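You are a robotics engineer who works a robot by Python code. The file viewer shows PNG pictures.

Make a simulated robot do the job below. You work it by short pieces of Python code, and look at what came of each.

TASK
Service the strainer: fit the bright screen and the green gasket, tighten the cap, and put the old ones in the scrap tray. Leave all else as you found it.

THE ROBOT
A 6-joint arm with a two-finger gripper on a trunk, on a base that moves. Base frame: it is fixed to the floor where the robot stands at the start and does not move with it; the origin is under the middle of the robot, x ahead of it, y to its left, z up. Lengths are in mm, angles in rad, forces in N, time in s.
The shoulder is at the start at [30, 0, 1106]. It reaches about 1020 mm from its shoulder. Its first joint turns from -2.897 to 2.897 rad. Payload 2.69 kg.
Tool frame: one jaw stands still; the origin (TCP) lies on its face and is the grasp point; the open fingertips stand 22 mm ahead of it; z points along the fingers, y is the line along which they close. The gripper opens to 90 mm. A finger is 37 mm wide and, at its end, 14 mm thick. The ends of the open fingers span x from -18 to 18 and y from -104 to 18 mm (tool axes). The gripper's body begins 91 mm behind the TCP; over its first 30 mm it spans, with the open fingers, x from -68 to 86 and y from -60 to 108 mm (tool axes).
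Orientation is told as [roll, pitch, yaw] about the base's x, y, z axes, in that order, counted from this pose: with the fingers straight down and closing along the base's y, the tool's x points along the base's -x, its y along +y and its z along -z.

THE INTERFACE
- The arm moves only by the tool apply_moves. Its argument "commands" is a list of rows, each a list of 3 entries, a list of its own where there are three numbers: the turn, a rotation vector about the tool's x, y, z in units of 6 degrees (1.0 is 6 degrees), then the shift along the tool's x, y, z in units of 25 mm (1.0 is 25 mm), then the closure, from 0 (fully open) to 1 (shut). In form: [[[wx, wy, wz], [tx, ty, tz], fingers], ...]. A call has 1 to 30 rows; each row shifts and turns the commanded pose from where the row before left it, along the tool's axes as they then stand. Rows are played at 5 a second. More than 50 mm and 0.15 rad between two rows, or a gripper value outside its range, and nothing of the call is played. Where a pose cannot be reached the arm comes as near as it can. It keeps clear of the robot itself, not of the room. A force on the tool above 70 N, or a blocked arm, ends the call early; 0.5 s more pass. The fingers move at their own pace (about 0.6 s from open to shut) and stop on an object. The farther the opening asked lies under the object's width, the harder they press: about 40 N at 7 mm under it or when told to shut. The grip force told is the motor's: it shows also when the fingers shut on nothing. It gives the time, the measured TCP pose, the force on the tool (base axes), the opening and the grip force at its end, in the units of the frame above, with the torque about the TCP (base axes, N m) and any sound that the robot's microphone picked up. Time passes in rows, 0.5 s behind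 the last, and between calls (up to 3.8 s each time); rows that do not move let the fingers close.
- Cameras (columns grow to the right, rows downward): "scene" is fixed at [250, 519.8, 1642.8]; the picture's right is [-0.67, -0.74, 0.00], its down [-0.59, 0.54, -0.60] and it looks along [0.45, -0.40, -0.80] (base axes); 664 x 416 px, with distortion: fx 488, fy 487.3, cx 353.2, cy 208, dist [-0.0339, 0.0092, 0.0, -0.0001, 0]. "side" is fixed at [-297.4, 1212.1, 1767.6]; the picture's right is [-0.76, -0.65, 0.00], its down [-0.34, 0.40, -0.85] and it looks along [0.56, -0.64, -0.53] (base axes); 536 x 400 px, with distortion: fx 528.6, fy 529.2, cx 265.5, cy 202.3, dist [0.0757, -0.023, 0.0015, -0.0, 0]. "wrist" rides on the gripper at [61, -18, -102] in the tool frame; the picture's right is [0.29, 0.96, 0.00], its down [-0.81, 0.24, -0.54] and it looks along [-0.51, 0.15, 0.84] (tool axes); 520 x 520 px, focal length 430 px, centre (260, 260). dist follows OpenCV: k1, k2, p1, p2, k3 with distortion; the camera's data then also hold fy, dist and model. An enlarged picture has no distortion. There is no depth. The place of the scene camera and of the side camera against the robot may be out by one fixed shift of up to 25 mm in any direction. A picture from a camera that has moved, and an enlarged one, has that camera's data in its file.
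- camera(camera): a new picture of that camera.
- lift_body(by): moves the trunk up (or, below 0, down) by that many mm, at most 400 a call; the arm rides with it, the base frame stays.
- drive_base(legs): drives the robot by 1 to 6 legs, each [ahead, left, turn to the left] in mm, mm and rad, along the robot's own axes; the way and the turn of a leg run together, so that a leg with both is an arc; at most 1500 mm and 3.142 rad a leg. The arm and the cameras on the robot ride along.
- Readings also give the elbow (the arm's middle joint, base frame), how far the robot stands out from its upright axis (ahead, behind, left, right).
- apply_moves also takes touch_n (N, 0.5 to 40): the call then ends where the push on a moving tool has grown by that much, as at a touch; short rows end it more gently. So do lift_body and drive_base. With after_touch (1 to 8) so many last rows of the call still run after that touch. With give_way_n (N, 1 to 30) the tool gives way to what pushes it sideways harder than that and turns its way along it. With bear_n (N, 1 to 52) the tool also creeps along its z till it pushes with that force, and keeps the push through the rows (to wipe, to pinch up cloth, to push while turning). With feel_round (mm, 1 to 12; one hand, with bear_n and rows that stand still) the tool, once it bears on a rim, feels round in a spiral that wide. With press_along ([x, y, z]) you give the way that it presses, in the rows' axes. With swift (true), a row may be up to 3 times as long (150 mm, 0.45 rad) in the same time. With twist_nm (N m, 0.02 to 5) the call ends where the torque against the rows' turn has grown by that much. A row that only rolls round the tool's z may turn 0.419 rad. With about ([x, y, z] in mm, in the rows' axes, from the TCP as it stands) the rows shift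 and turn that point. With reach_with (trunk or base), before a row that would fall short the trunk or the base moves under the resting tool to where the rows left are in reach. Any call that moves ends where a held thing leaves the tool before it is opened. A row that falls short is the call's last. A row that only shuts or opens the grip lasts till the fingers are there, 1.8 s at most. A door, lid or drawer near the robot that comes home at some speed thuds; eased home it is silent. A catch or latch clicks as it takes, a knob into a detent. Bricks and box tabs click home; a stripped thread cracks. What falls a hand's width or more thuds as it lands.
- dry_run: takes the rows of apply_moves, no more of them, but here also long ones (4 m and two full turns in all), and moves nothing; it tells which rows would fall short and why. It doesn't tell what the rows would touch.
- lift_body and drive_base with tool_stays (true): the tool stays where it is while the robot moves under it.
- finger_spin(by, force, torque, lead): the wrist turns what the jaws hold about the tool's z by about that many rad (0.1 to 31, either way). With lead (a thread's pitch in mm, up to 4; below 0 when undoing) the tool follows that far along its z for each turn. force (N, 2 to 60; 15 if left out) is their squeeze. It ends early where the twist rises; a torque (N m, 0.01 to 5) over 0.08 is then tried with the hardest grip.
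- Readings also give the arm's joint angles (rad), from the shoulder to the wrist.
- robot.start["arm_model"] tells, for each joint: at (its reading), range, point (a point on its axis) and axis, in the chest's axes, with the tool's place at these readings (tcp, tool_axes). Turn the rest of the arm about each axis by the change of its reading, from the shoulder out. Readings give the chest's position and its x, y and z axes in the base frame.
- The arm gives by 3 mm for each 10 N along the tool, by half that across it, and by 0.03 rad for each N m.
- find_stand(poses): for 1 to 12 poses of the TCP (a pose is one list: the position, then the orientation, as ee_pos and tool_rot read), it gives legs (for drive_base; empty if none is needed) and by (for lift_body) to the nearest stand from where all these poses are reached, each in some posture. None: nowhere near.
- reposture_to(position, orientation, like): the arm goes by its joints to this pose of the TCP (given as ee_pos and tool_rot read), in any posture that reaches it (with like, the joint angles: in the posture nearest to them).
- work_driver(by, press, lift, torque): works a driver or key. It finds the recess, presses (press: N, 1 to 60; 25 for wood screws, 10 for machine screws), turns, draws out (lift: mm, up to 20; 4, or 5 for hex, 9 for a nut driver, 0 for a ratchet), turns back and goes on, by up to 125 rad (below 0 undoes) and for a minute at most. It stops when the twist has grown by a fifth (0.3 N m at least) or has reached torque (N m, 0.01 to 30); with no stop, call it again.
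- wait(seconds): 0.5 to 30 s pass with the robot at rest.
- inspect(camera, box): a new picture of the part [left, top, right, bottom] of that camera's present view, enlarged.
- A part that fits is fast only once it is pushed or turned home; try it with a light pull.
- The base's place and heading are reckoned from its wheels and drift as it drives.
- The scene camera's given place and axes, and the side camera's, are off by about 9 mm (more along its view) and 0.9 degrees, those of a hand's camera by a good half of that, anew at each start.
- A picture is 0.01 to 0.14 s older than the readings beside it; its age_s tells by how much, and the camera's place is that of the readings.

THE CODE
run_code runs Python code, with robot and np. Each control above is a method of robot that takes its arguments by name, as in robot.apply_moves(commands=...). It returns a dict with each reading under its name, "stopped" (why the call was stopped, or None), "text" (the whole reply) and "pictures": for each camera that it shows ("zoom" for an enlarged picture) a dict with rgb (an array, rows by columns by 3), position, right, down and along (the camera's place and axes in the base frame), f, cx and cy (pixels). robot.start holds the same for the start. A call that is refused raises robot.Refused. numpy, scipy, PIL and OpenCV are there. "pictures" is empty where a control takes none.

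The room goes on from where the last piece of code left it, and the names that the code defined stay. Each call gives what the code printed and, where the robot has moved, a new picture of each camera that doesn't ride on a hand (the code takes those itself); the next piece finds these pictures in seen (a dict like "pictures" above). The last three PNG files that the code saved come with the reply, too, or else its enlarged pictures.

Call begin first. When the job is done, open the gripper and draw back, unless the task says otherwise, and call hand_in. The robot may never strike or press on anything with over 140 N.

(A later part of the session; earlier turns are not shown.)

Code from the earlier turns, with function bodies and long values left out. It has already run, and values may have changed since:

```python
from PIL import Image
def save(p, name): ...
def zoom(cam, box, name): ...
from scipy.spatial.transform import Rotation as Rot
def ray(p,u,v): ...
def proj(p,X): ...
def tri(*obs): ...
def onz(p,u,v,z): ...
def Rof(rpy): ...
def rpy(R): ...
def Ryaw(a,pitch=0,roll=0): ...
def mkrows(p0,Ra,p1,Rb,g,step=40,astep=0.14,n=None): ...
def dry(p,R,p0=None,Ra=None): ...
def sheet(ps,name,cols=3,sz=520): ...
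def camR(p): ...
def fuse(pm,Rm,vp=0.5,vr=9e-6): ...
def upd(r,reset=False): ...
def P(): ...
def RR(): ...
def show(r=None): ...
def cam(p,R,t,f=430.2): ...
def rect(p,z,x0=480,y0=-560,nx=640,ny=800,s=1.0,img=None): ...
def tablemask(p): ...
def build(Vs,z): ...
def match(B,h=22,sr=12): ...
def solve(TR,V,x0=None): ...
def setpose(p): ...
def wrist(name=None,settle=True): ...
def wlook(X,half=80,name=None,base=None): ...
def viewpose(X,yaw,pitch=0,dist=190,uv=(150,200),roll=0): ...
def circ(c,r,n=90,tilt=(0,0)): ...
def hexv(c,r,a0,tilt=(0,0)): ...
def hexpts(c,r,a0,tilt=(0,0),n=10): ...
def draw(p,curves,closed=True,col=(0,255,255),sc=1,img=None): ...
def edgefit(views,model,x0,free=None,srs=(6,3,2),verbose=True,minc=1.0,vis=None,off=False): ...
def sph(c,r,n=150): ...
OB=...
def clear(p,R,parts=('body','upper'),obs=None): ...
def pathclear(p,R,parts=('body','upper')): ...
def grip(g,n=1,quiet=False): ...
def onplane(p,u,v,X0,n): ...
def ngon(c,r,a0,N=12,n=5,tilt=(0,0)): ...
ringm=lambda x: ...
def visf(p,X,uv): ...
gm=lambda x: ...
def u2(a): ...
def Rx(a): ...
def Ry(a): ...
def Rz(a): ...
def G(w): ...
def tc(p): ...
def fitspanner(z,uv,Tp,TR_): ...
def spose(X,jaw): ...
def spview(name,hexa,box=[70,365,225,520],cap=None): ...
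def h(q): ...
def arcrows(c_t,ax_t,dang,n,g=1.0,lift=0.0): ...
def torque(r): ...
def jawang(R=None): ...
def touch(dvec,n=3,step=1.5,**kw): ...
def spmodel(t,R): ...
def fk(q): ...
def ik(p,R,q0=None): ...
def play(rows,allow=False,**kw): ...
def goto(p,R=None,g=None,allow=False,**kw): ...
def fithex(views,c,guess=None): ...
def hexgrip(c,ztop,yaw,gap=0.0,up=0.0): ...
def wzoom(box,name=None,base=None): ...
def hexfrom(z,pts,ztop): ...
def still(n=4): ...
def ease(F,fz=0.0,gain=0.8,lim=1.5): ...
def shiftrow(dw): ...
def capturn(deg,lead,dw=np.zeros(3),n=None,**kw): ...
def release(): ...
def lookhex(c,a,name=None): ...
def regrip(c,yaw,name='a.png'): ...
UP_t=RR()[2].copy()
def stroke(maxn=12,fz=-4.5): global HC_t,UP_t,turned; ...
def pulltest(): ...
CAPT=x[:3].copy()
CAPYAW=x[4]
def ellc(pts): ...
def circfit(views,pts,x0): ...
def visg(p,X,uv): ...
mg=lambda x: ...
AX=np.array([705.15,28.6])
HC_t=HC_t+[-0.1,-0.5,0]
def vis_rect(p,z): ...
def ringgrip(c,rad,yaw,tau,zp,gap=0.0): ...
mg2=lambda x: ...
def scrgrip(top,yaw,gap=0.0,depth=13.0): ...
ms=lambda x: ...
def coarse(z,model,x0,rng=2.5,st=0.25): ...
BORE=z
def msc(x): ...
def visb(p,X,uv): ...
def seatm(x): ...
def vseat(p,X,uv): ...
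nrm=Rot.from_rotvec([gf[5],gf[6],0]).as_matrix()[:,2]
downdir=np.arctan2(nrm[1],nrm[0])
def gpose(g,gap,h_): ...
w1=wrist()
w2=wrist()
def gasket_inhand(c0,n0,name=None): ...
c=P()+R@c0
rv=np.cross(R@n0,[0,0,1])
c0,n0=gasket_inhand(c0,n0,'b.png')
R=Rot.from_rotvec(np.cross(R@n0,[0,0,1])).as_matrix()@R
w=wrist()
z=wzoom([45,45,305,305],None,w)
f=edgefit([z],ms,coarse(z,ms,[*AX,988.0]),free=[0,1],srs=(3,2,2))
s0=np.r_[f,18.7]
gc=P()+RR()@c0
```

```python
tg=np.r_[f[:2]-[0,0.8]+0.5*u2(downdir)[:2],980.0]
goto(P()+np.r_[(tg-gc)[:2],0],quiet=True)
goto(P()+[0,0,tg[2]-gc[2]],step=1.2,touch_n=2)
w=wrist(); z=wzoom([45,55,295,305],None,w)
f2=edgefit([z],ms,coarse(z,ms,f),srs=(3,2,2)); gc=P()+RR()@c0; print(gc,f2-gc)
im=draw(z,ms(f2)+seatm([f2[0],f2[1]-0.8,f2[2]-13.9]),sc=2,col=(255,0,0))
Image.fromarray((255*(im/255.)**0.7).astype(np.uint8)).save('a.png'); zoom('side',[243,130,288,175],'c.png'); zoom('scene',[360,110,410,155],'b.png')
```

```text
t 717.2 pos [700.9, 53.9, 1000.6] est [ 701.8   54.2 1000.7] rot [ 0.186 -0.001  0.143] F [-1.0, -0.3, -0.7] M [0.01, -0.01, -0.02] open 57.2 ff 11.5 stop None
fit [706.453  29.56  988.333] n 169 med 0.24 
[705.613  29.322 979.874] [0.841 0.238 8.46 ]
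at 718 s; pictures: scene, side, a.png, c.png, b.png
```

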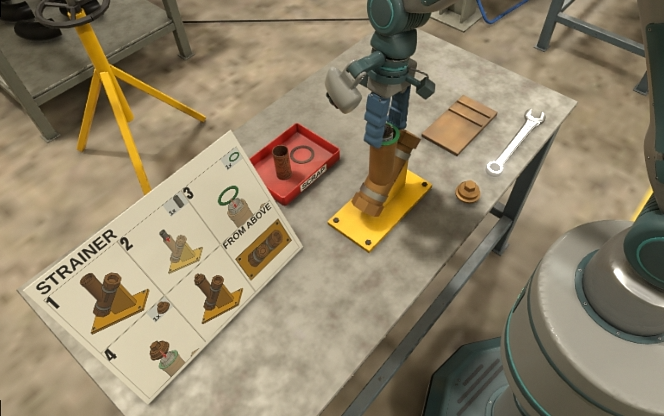

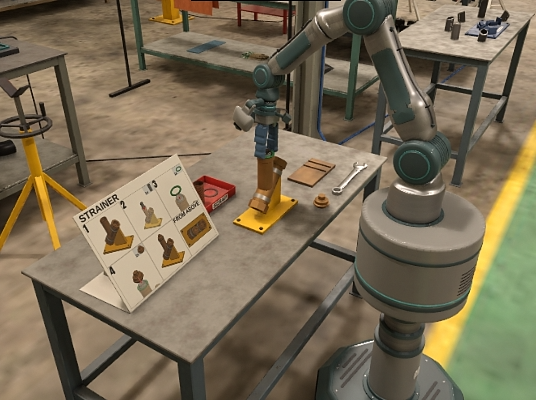

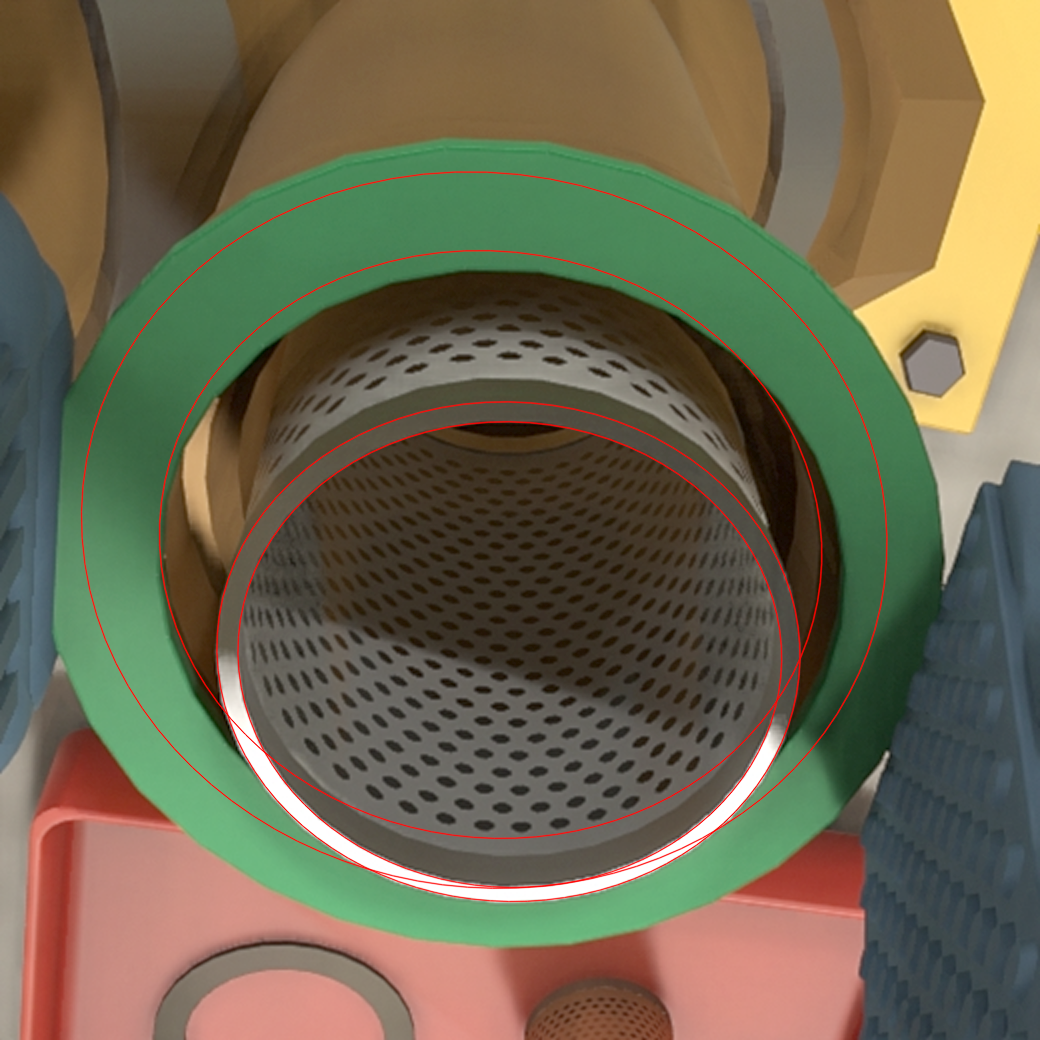

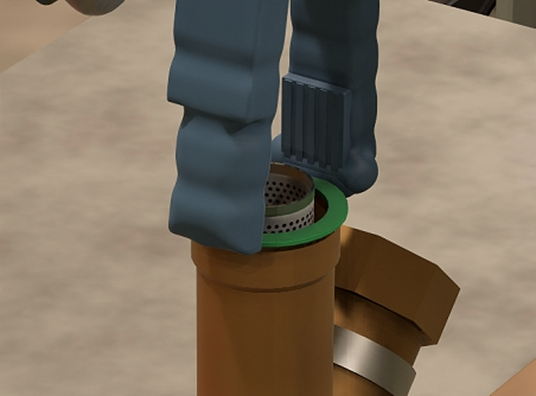

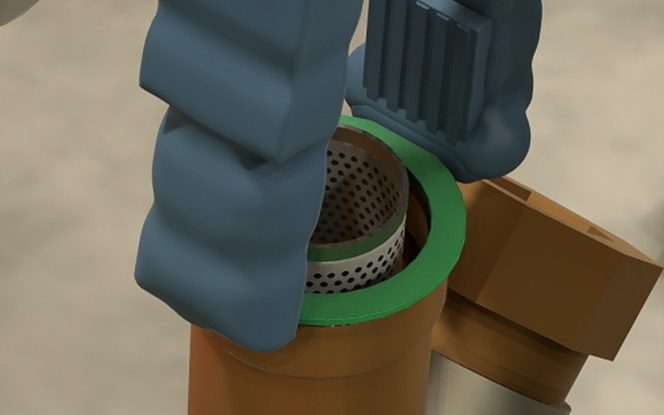

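```python
goto(P()+[0.75,-0.05,0],quiet=True)
z0=P()[2]
r=touch([0,0,-4.0],n=1.5,step=0.4); print(z0-P()[2],still())
r=play([[[0,0,0],[0,0,0],G(w_)] for w_ in (59,59,65,65)]); show()
goto(P()+2.0*u2(downdir),step=0.7); goto(P()+[0,0,25],step=3)
def checkgasket(name):
    w=wrist(); z=wlook([*AX,980],half=125,base=w)
    global s0
    f=edgefit([z],ms,coarse(z,ms,[*AX,988.0]),srs=(3,2,2)); s0=np.r_[f,18.7]
    mm=lambda x:[circ(x[:3],30.33),circ(x[:3],23.05)]
    g=edgefit([z],mm,coarse(z,mm,[f[0],f[1]-0.8,f[2]-11.95]),vis=visg,srs=(4,3,2))
    print('gasket-screen',g-f)
    Image.fromarray(draw(z,ms(f)+mm(g),sc=2,col=(255,0,0))).save(name); return z,f,g
z,f,g=checkgasket('a.png'); zoom('side',[245,135,285,170],'c.png'); zoom('scene',[362,115,406,152],'b.png')
```

```text
t 721.1 pos [702.2, 54.0, 997.2] est [702.2  54.  997.2] rot [ 0.185 -0.004  0.144] F [0.7, 0.4, 1.2] M [-0.07, 0.0, 0.07] open 57.2 ff 10.6 stop stopped in row 10: the force on the tool changed by as much as was asked; the commanded pose now lies on the row's line, as far along as the tool got
3.293127528978289 [0.15 0.23 0.75]
t 723.4 pos [702.4, 55.3, 996.0] est [702.3  54.7 996.6] rot [ 0.185 -0.001  0.144] F [0.3, -0.1, -0.5] M [-0.02, 0.01, -0.03] open 64.2 ff 0.1 stop None
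t 724.4 pos [701.9, 57.1, 996.8] est [702.   56.8 996.7] rot [ 0.185 -0.001  0.144] F [1.4, -0.9, -0.1] M [0.0, -0.01, 0.02] open 64.2 ff 0.0 stop None
t 726.5 pos [701.6, 56.6, 1022.0] est [ 701.9   56.7 1021.8] rot [ 0.184 -0.001  0.144] F [0.8, 0.5, -0.4] M [0.01, 0.0, 0.0] open 64.2 ff 0.1 stop None
fit [706.38   29.789 988.297] n 170 med 0.3 
fit [707.206  28.592 976.249] n 135 med 0.28 
gasket-screen [  0.826  -1.196 -12.048]
at 727 s; pictures: scene, side, a.png, c.png, b.png
```

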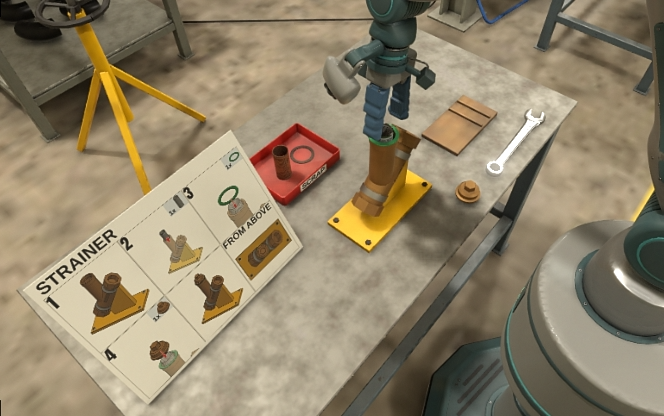

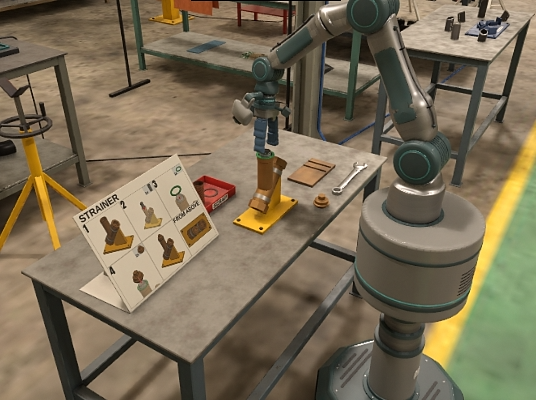

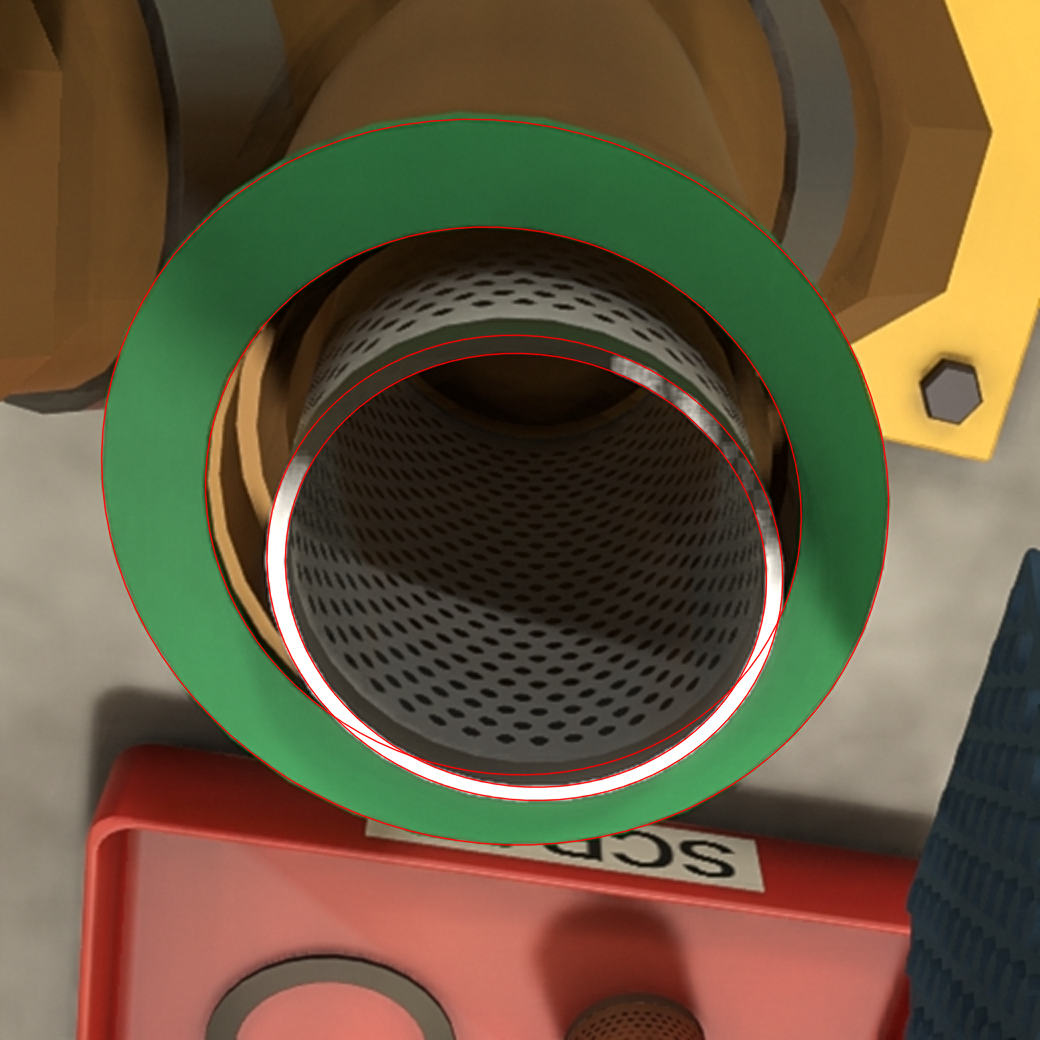

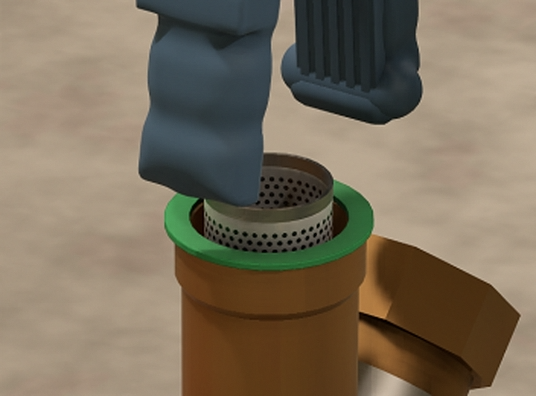

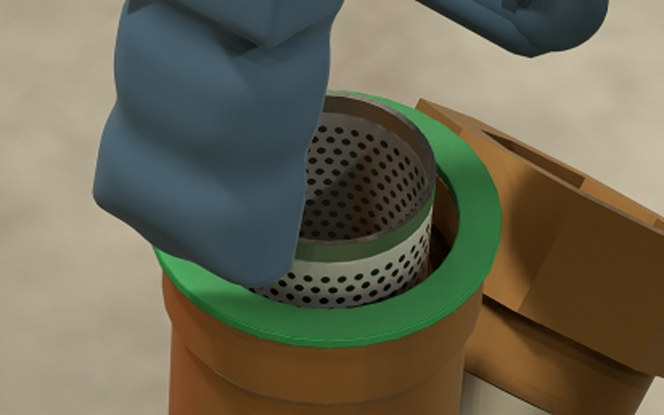

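```python
def gview(a,dist=175,pitch=0.0):
    p,R=viewpose([*AX,978],a,dist=dist,uv=(150,170),pitch=pitch)
    goto(p,R,g=0,fingers=True,quiet=True)
    w=wrist(); z=wlook([*AX,978],half=100,base=w)
    global s0
    f=edgefit([z],ms,coarse(z,ms,[*AX,988.0]),srs=(3,2,2),verbose=False); s0=np.r_[f,18.7]
    mm=lambda x:[circ(x[:3],30.33),circ(x[:3],23.05)]
    g=edgefit([z],mm,coarse(z,mm,[f[0],f[1]-0.8,f[2]-11.95]),vis=visg,srs=(4,3,2),verbose=False)
    print(a,'gasket',g,'gasket-screen',g-f)
    return z,f,g
goto(P()+[0,0,25],step=10)
GZ=[gview(a) for a in (0.3,1.5,-0.9,-2.1)]
ims=[]
for z,f,g in GZ:
    ims.append((255*(np.asarray(z['rgb'])/255.)**0.7).astype(np.uint8))
sheet(ims,'a.png',cols=2,sz=700)
```

```text
t 727.9 pos [702.1, 57.6, 1046.2] est [ 702.1   56.8 1046.6] rot [0.184 0.001 0.144] F [-0.2, -0.3, 0.8] M [0.05, -0.02, -0.01] open 64.2 ff 0.0 stop None
0.3 gasket [706.73   28.045 975.657] gasket-screen [  0.85   -1.2   -12.114]
1.5 gasket [706.419  28.466 976.853] gasket-screen [  0.803  -1.166 -12.063]
-0.9 gasket [706.414  28.8   976.739] gasket-screen [  0.809  -1.278 -12.113]
-2.1 gasket [706.199  28.586 975.943] gasket-screen [  0.788  -1.242 -12.066]
at 740 s; pictures: scene, side, a.png
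```

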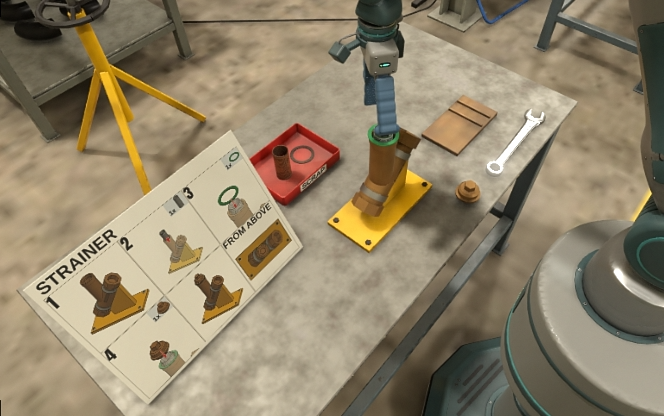

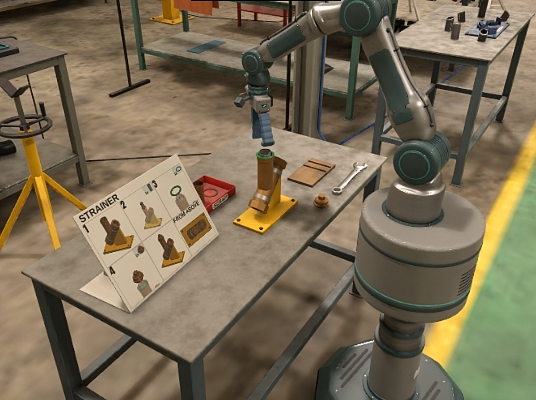

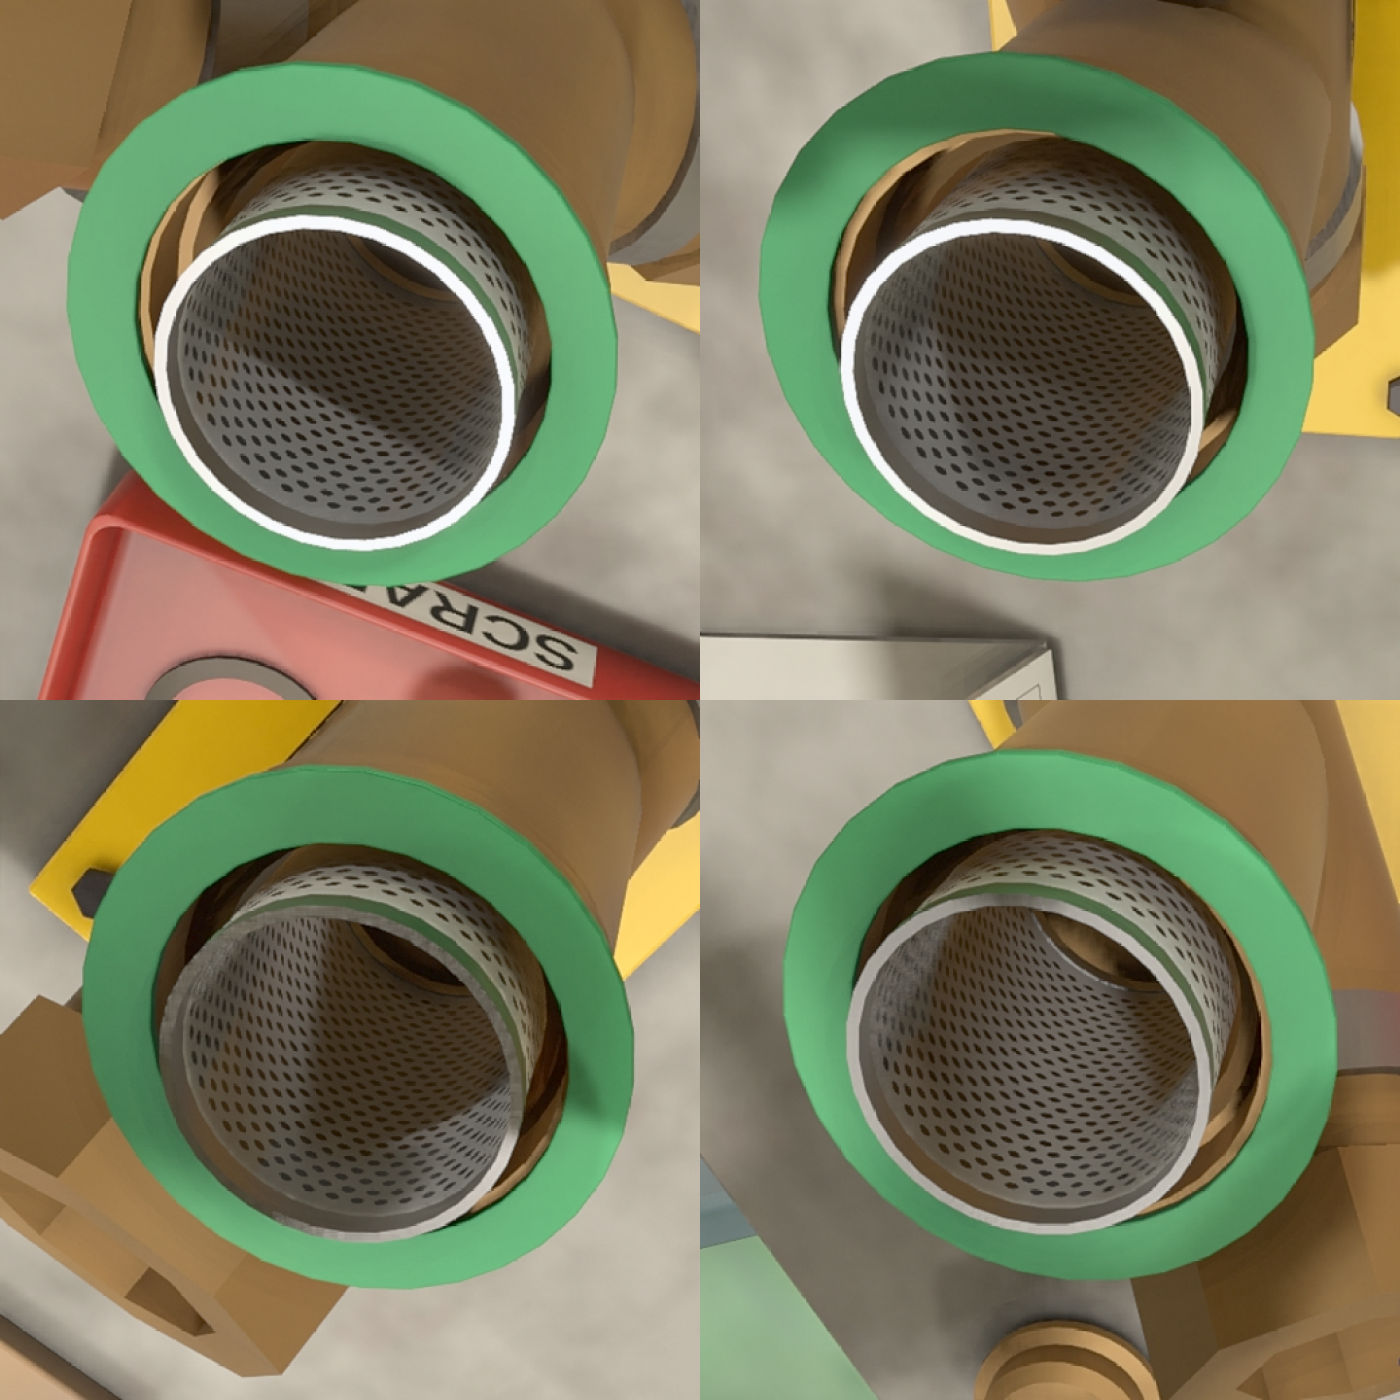

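```python
fb_=edgefit([BORE],lambda x:[circ(x[:3],x[3],180),circ(x[:3],x[4],180)],[*AX,974,28,23.2],free=[0,1,3,4],srs=(6,3,2))
RI=fb_[4]*28.0/fb_[3]; print(RI)
def seatoff(z,f,g,adir,half=1.0,init=0.9):
    a=adir+np.linspace(-half,half,60)
    m_=lambda x:[np.c_[x[0]+x[3]*np.cos(a),x[1]+x[3]*np.sin(a),np.full(len(a),x[2])]]
    global s0; s0=np.r_[f,18.7]
    def vv(p,X,uv):
        o=p['position']; Y=o+(X-o)*((g[2]-o[2])/(X[:,2]-o[2]))[:,None]
        return visg(p,X,uv)&(np.linalg.norm(Y[:,:2]-g[:2],axis=1)<22.75)
    x=edgefit([z],m_,[g[0]-init*np.cos(adir),g[1]-init*np.sin(adir),g[2]-2,RI],free=[0,1],vis=vv,srs=(2.5,2,2))
    return x,m_(x)
ims=[]
for z,f,g in GZ:
    x,cv_=seatoff(z,f,g,np.radians(-40)); print('gasket-seat',(g-x[:3])[:2]); ims.append(draw(z,cv_,closed=False,col=(255,0,0),sc=2))
sheet(ims,'a.png',cols=2,sz=800)
```

```text
fit [704.677  28.098 974.     28.019  22.975] n 154 med 0.23 
22.960146741024307
fit [705.77   28.55  973.657  22.96 ] n 19 med 0.18 
gasket-seat [ 0.959 -0.505]
fit [705.364  28.946 974.853  22.96 ] n 38 med 0.19 
gasket-seat [ 1.055 -0.48 ]
fit [705.323  29.287 974.739  22.96 ] n 8 med 0.1 
gasket-seat [ 1.091 -0.487]
fit [705.098  29.042 973.943  22.96 ] n 48 med 0.21 
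gasket-seat [ 1.101 -0.456]
at 740 s; pictures: a.png
```

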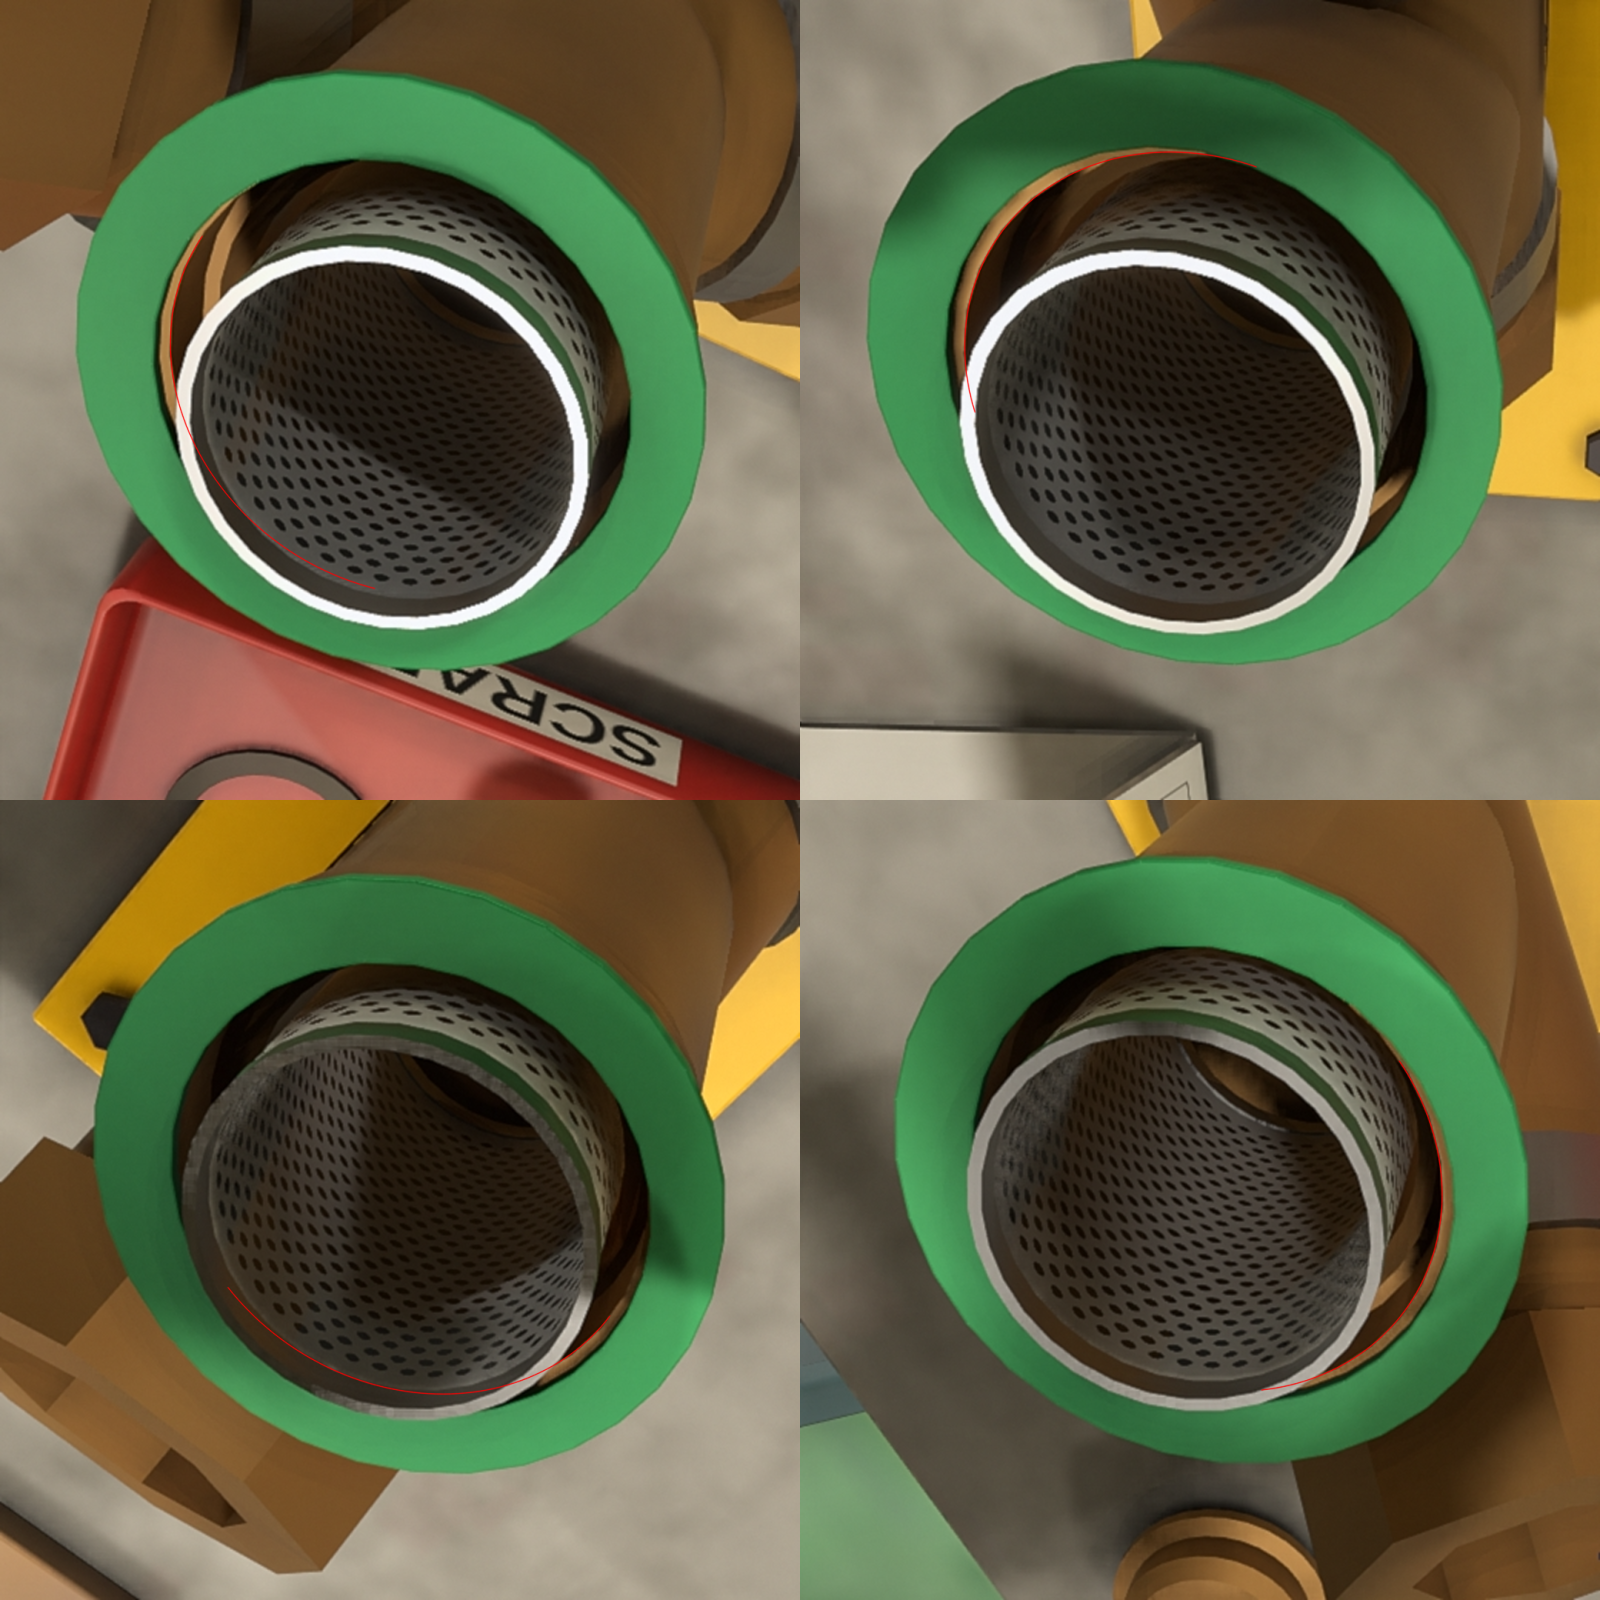

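```python
SCR_OFF=np.array([0.26,0.74])
dn=np.radians(-24); Rn=Ryaw(dn-np.pi/2)
def meas(name=None):
    global s0
    w=wrist(); z=wlook([*AX,980],half=130,base=w)
    f=edgefit([z],ms,coarse(z,ms,[*AX,988.0],rng=2),srs=(3,2,2),verbose=False); s0=np.r_[f,18.7]
    mm=lambda x:[circ(x[:3],30.33),circ(x[:3],23.05)]
    g=edgefit([z],mm,coarse(z,mm,[f[0],f[1]-0.8,f[2]-12.08],rng=1.5),free=[0,1],vis=visg,srs=(4,3,2),verbose=False)
    off=(g-f)[:2]+SCR_OFF; gap=((g-P())@RR())[1]*-1-30.33
    print('offset',off.round(2),'pad gap',round(gap,2),'z',g[2].round(2))
    if name: Image.fromarray(draw(z,ms(f)+mm(g),col=(255,0,0))).save(name)
    return off,gap
pn=np.array([706.4,28.5,975+15])+(30.33+3)*u2(dn)
goto(pn+[0,0,25],Rn,g=G(75),step=15); goto(pn,Rn,step=2.5,touch_n=2)
off,gap=meas()
goto(P()-(gap-0.3)*u2(dn),step=0.5,quiet=True)
for i in range(8):
    off,gap=meas('a.png'); e=off@u2(dn)[:2]
    if e<0.18: break
    play(shiftrow(-min(0.35,e)*u2(dn)))
goto(P()+3*u2(dn),step=1,quiet=True); goto(P()+[0,0,25],step=4)
meas('b.png')
```

```text
t 740.6 pos [737.4, 12.8, 1013.8] est [ 737.    14.4 1014.7] rot [ 0.   -0.   -1.99] F [-0.8, 0.0, 0.3] M [-0.06, -0.03, 0.0] open 74.5 ff 0.0 stop None
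t 743.0 pos [737.5, 14.8, 988.8] est [737.   14.9 989.7] rot [-0.   -0.   -1.99] F [0.2, 1.0, 0.5] M [0.04, -0.02, -0.02] open 74.5 ff 0.0 stop None
offset [ 1.08 -0.49] pad gap 2.9 z 976.04
offset [ 1.08 -0.5 ] pad gap 1.26 z 976.27
offset [ 1.08 -0.5 ] pad gap 1.29 z 976.29
offset [ 1.09 -0.5 ] pad gap 1.28 z 976.29
offset [ 1.09 -0.5 ] pad gap 0.14 z 976.0
offset [ 1.07 -0.51] pad gap 0.04 z 976.27
offset [ 1.08 -0.51] pad gap 0.05 z 976.27
offset [ 1.05 -0.51] pad gap -0.64 z 976.57
offset [ 1.06 -0.51] pad gap -0.65 z 976.58
t 755.1 pos [734.5, 14.3, 1014.7] est [ 734.8   14.8 1015.1] rot [-0.    -0.003 -1.993] F [0.1, 0.4, -0.2] M [-0.04, -0.02, -0.01] open 74.5 ff 0.1 stop None
offset [ 0.64 -0.35] pad gap 2.02 z 976.36
at 756 s; pictures: scene, side, a.png, b.png
```

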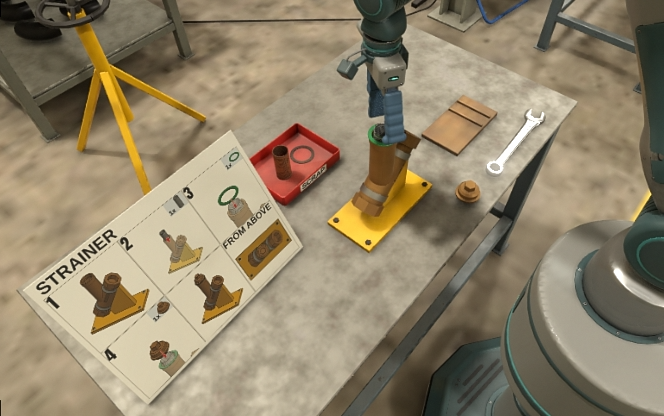

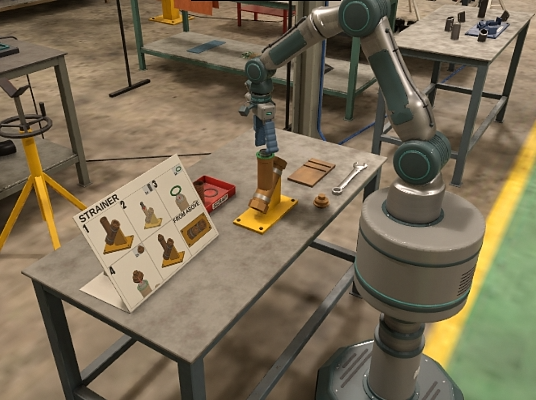

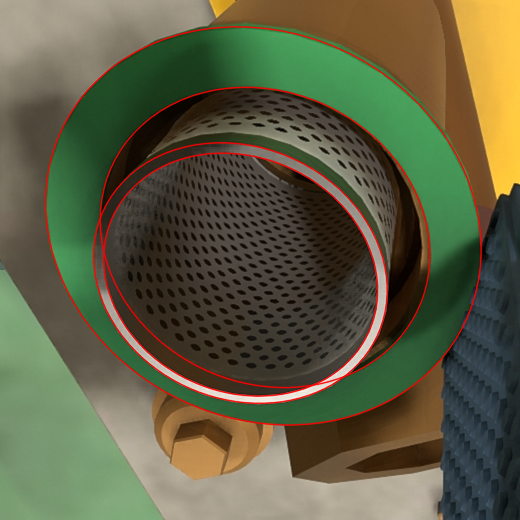

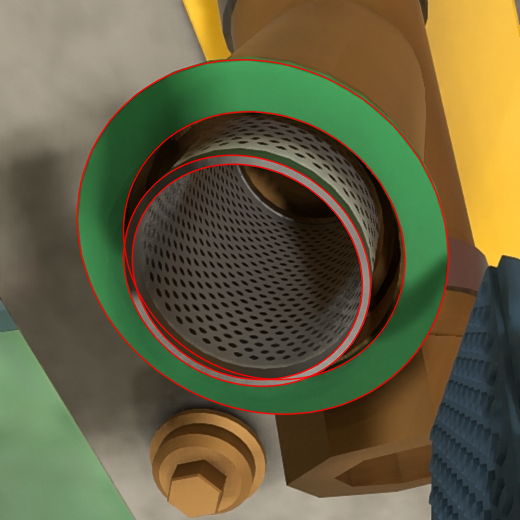

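```python
goto(P()+[0,0,-25],step=2.5,touch_n=2)
off,gap=meas()
goto(P()-(gap+0.3)*u2(dn),step=0.5,quiet=True)
for i in range(10):
    off,gap=meas('a.png'); e=off@u2(dn)[:2]
    if e<0.35: break
    play(shiftrow(-0.3*u2(dn)))
goto(P()+3*u2(dn),step=1,quiet=True); goto(P()+[0,0,25],step=4)
off,gap=meas('b.png')
```

```text
t 758.0 pos [735.8, 14.9, 990.5] est [735.   14.9 990.2] rot [-0.    -0.003 -1.993] F [-0.2, -0.4, 0.3] M [0.03, 0.01, 0.02] open 74.5 ff 0.0 stop None
offset [ 0.63 -0.36] pad gap 1.66 z 976.15
offset [ 0.62 -0.37] pad gap 0.21 z 976.33
offset [ 0.63 -0.37] pad gap 0.2 z 976.35
offset [ 0.63 -0.37] pad gap -0.52 z 975.68
offset [ 0.33 -0.23] pad gap -0.61 z 975.9
offset [ 0.33 -0.23] pad gap -0.6 z 975.92
offset [-0.11 -0.06] pad gap -0.61 z 976.07
t 767.2 pos [734.3, 14.8, 1014.7] est [ 734.5   15.2 1015. ] rot [-0.001 -0.003 -1.994] F [-0.8, -0.6, -0.2] M [0.0, 0.02, 0.0] open 74.5 ff 0.1 stop None
offset [-0.11 -0.06] pad gap 2.31 z 976.55
at 768 s; pictures: scene, side, a.png, b.png
```

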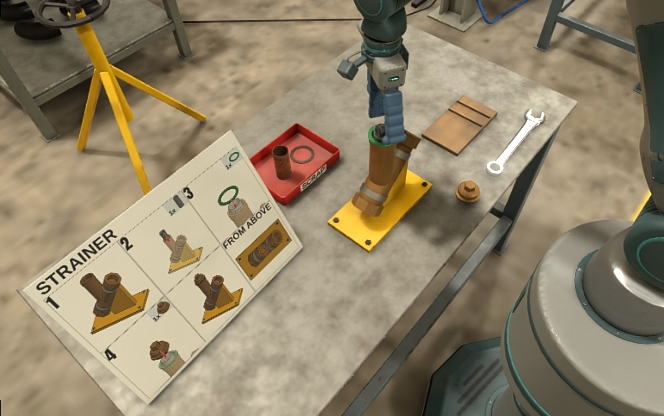

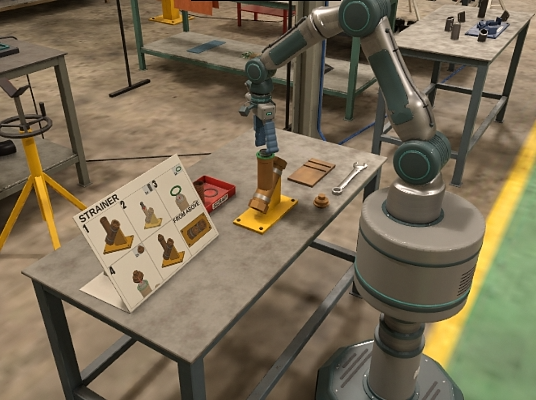

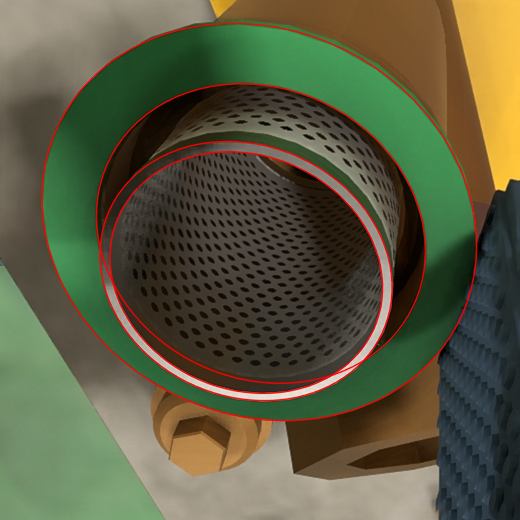

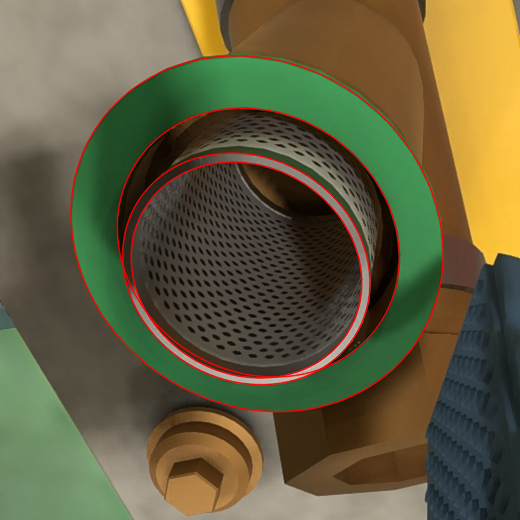

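```python
goto(P()+[0,0,50],step=20)
goto([640,-80,1065],Ryaw(-0.4),g=G(32),step=30)
p,R=hexgrip(CAPT,CAPT[2],CAPYAW,2,19)
goto([p[0],p[1],1050],R,step=30)
OB.pop('cap',None)
goto(p+[0,0,40],R,step=30); goto(p,R,step=8)
x=lookhex(CAPT,CAPYAW,'a.png')
p,R=hexgrip(x,x[2],x[4],1.0,4); goto(p,R,step=2.5,touch_n=3,quiet=True)
r=touch([0,0,-7],n=2.5,step=0.6); print('tip',(P()+RR()@[0,0,22]).round(1))
goto(P()+[0,0,0.9]-0.6*u2(x[4]+np.pi/2),quiet=True)
play([[[0,0,0],[0,0,0],G(w_)] for w_ in (28,24.5,21,17,0,0,0)]); show()
UP0=RR()[2].copy()
goto(P()+[0,0,20],step=2); print(still())
x=lookhex(P()+RR()@HC_t,rpy(RR())[2],'b.png'); HC_t=(x[:3]-P())@RR(); print(HC_t)
zoom('side',[295,160,350,215],'c.png')
```

```text
t 768.7 pos [732.8, 15.2, 1065.6] est [ 734.    15.2 1065.1] rot [-0.001 -0.003 -1.994] F [-0.3, -0.3, -1.0] M [0.01, 0.01, -0.05] open 74.5 ff 0.0 stop None
t 771.7 pos [640.4, -81.3, 1065.8] est [ 640.3  -80.9 1065.5] rot [-0.     0.001 -0.399] F [0.6, 0.3, 0.3] M [0.01, 0.04, 0.0] open 32.7 ff 0.0 stop None
t 774.3 pos [581.1, -144.3, 1050.1] est [ 580.6 -144.8 1050.1] rot [0.107 0.001 1.132] F [1.0, -0.5, -0.3] M [0.0, 0.03, 0.0] open 32.7 ff 0.0 stop None
t 776.8 pos [579.8, -146.7, 849.2] est [ 579.8 -146.4  849.4] rot [ 0.104 -0.002  1.126] F [0.1, -0.3, 1.2] M [0.0, 0.0, 0.01] open 32.7 ff 0.1 stop None
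t 778.3 pos [580.5, -146.1, 810.0] est [ 580. -146.  810.] rot [ 0.105 -0.     1.128] F [0.0, 0.0, 0.5] M [-0.01, 0.0, 0.0] open 32.7 ff 0.2 stop None
fit [ 591.512 -151.248  782.343   12.8      1.129] n 60 med 0.06 
t 782.9 pos [581.5, -145.5, 791.4] est [ 581.5 -145.5  791.4] rot [ 0.104 -0.004  1.134] F [-0.1, -0.5, 0.1] M [0.0, 0.02, -0.02] open 32.7 ff 0.0 stop stopped in row 10: the force on the tool changed by as much as was asked; the commanded pose now lies on the row's line, as far along as the tool got
tip [ 579.5 -144.5  769.5]
t 785.5 pos [581.9, -146.5, 791.1] est [ 581.8 -146.3  791.6] rot [ 0.105 -0.001  1.133] F [-0.7, 0.1, 0.0] M [0.07, 0.09, -0.02] open 23.5 ff 38.6 stop None
t 787.8 pos [580.7, -145.9, 811.6] est [ 581.5 -146.2  811.6] rot [ 0.105 -0.001  1.132] F [0.6, -0.8, -1.6] M [0.04, -0.04, 0.03] open 23.5 ff 38.9 stop None
[ 0.15 -0.12 -1.94]
fit [ 590.982 -150.516  802.441   12.8      1.134] n 59 med 0.26 
[ -0.026 -11.54    8.107]
at 789 s; pictures: scene, side, a.png, b.png, c.png
```

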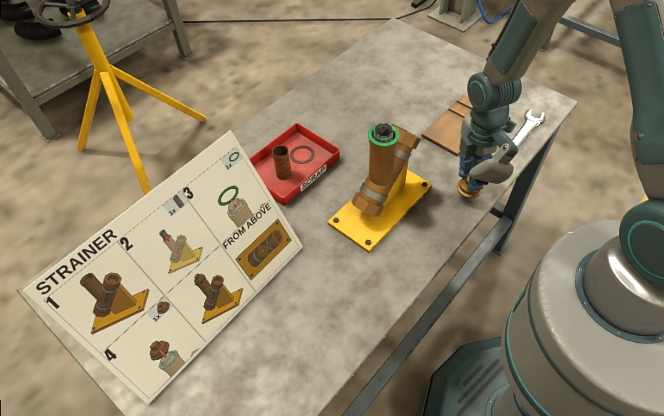

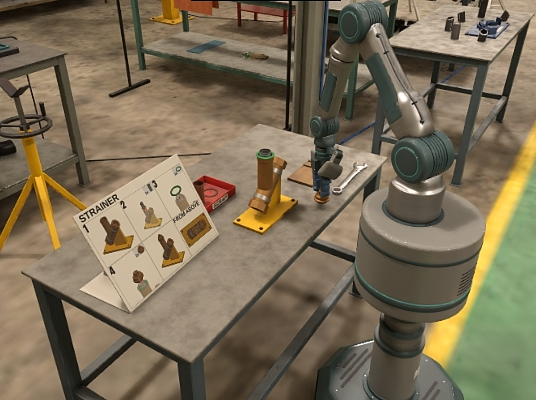

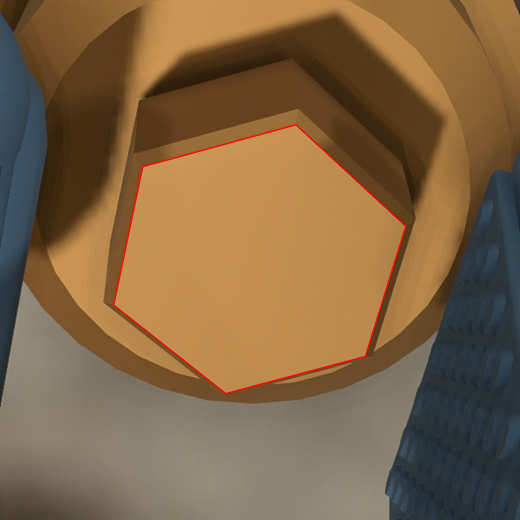

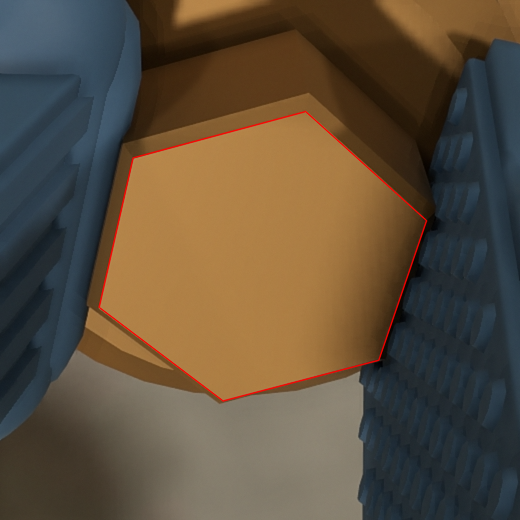

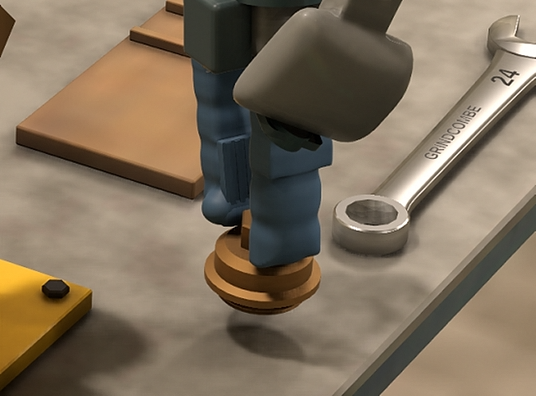

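```python
def capmodel(x):
    Rt=Rot.from_rotvec([x[4],x[5],0]).as_matrix(); ax=Rt[:,2]
    return hexpts(x[:3],12.8,x[3],x[4:6])+[circ(x[:3]-13.9*ax,19.83,90,x[4:6]),circ(x[:3]-17.93*ax,24.3,90,x[4:6]),circ(x[:3]-29.7*ax,28.8,90,x[4:6])]
def viscap(p,X,uv):
    L=(X-p['tcp'])@p['R']; ok=np.ones(len(X),bool); c=L[:60].mean(0)
    d=L[60:]-c; ok[60:]=(d[:,0]>0.8*np.linalg.norm(d[:,:2],axis=1)); return ok
def cap_inhand(name=None):
    global HC_t,UP_t
    w=wrist(); z=wzoom([125,60,335,270],None,w); n=RR()@UP_t
    x=edgefit([z],capmodel,[*(P()+RR()@HC_t),rpy(RR())[2],-n[1],n[0]],vis=viscap,srs=(3,2,2))
    if name: Image.fromarray(draw(z,capmodel(x)[6:]+[hexv(x[:3],12.8,x[3],x[4:6])],col=(255,0,0),sc=2)).save(name)
    HC_t=(x[:3]-P())@RR(); UP_t=Rot.from_rotvec([x[4],x[5],0]).as_matrix()[:,2]@RR(); print('HC',HC_t,'UP',UP_t)
    return z
UP_t=UP0.copy(); print(UP0)
cap_inhand('a.png')
def level(R):
    rv=np.cross(R@UP_t,[0,0,1]); return Rot.from_rotvec(rv).as_matrix()@R
goto([580,-140,1085],step=25)
R=level(Rz(2.85-1.13)@RR())
goto(np.array([*AX,1070])-R@HC_t,R,step=20,astep=0.1)
goto(np.array([*AX,1040])-R@HC_t,R,step=6,touch_n=3)
z=cap_inhand(); 
w=z; z=wzoom([110,20,320,230],None,w)
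Image.fromarray(draw(z,[circ([*AX,976],30.33),circ([*AX,976],23.05)],col=(255,0,0),sc=2)).save('b.png'); zoom('side',[240,120,290,170],'c.png')
```

```text
[-0.001  0.105 -0.994]
fit [ 590.944 -150.648  802.684    1.13    -0.005   -0.017] n 113 med 0.1 
HC [  0.111 -11.537   7.863] UP [ 0.005  0.12  -0.993]
t 792.4 pos [581.5, -139.7, 1085.0] est [ 581.1 -139.8 1085. ] rot [0.103 0.003 1.132] F [-0.4, 0.1, -2.1] M [0.01, 0.01, -0.01] open 23.5 ff 38.6 stop None
t 797.2 pos [701.8, 17.1, 1079.1] est [ 701.8   17.4 1079.1] rot [0.121 0.004 2.849] F [0.2, 0.0, -2.6] M [-0.05, 0.0, -0.02] open 23.5 ff 38.4 stop None
t 798.8 pos [701.0, 18.4, 1049.0] est [ 701.5   18.5 1049.1] rot [0.122 0.004 2.85 ] F [-0.7, -0.1, -1.2] M [-0.05, 0.01, 0.01] open 23.5 ff 38.8 stop None
fit [ 704.772   28.405 1040.088    2.855   -0.004    0.004] n 111 med 0.1 
HC [  0.104 -11.542   7.828] UP [ 0.005  0.117 -0.993]
at 799 s; pictures: scene, side, a.png, b.png, c.png
```

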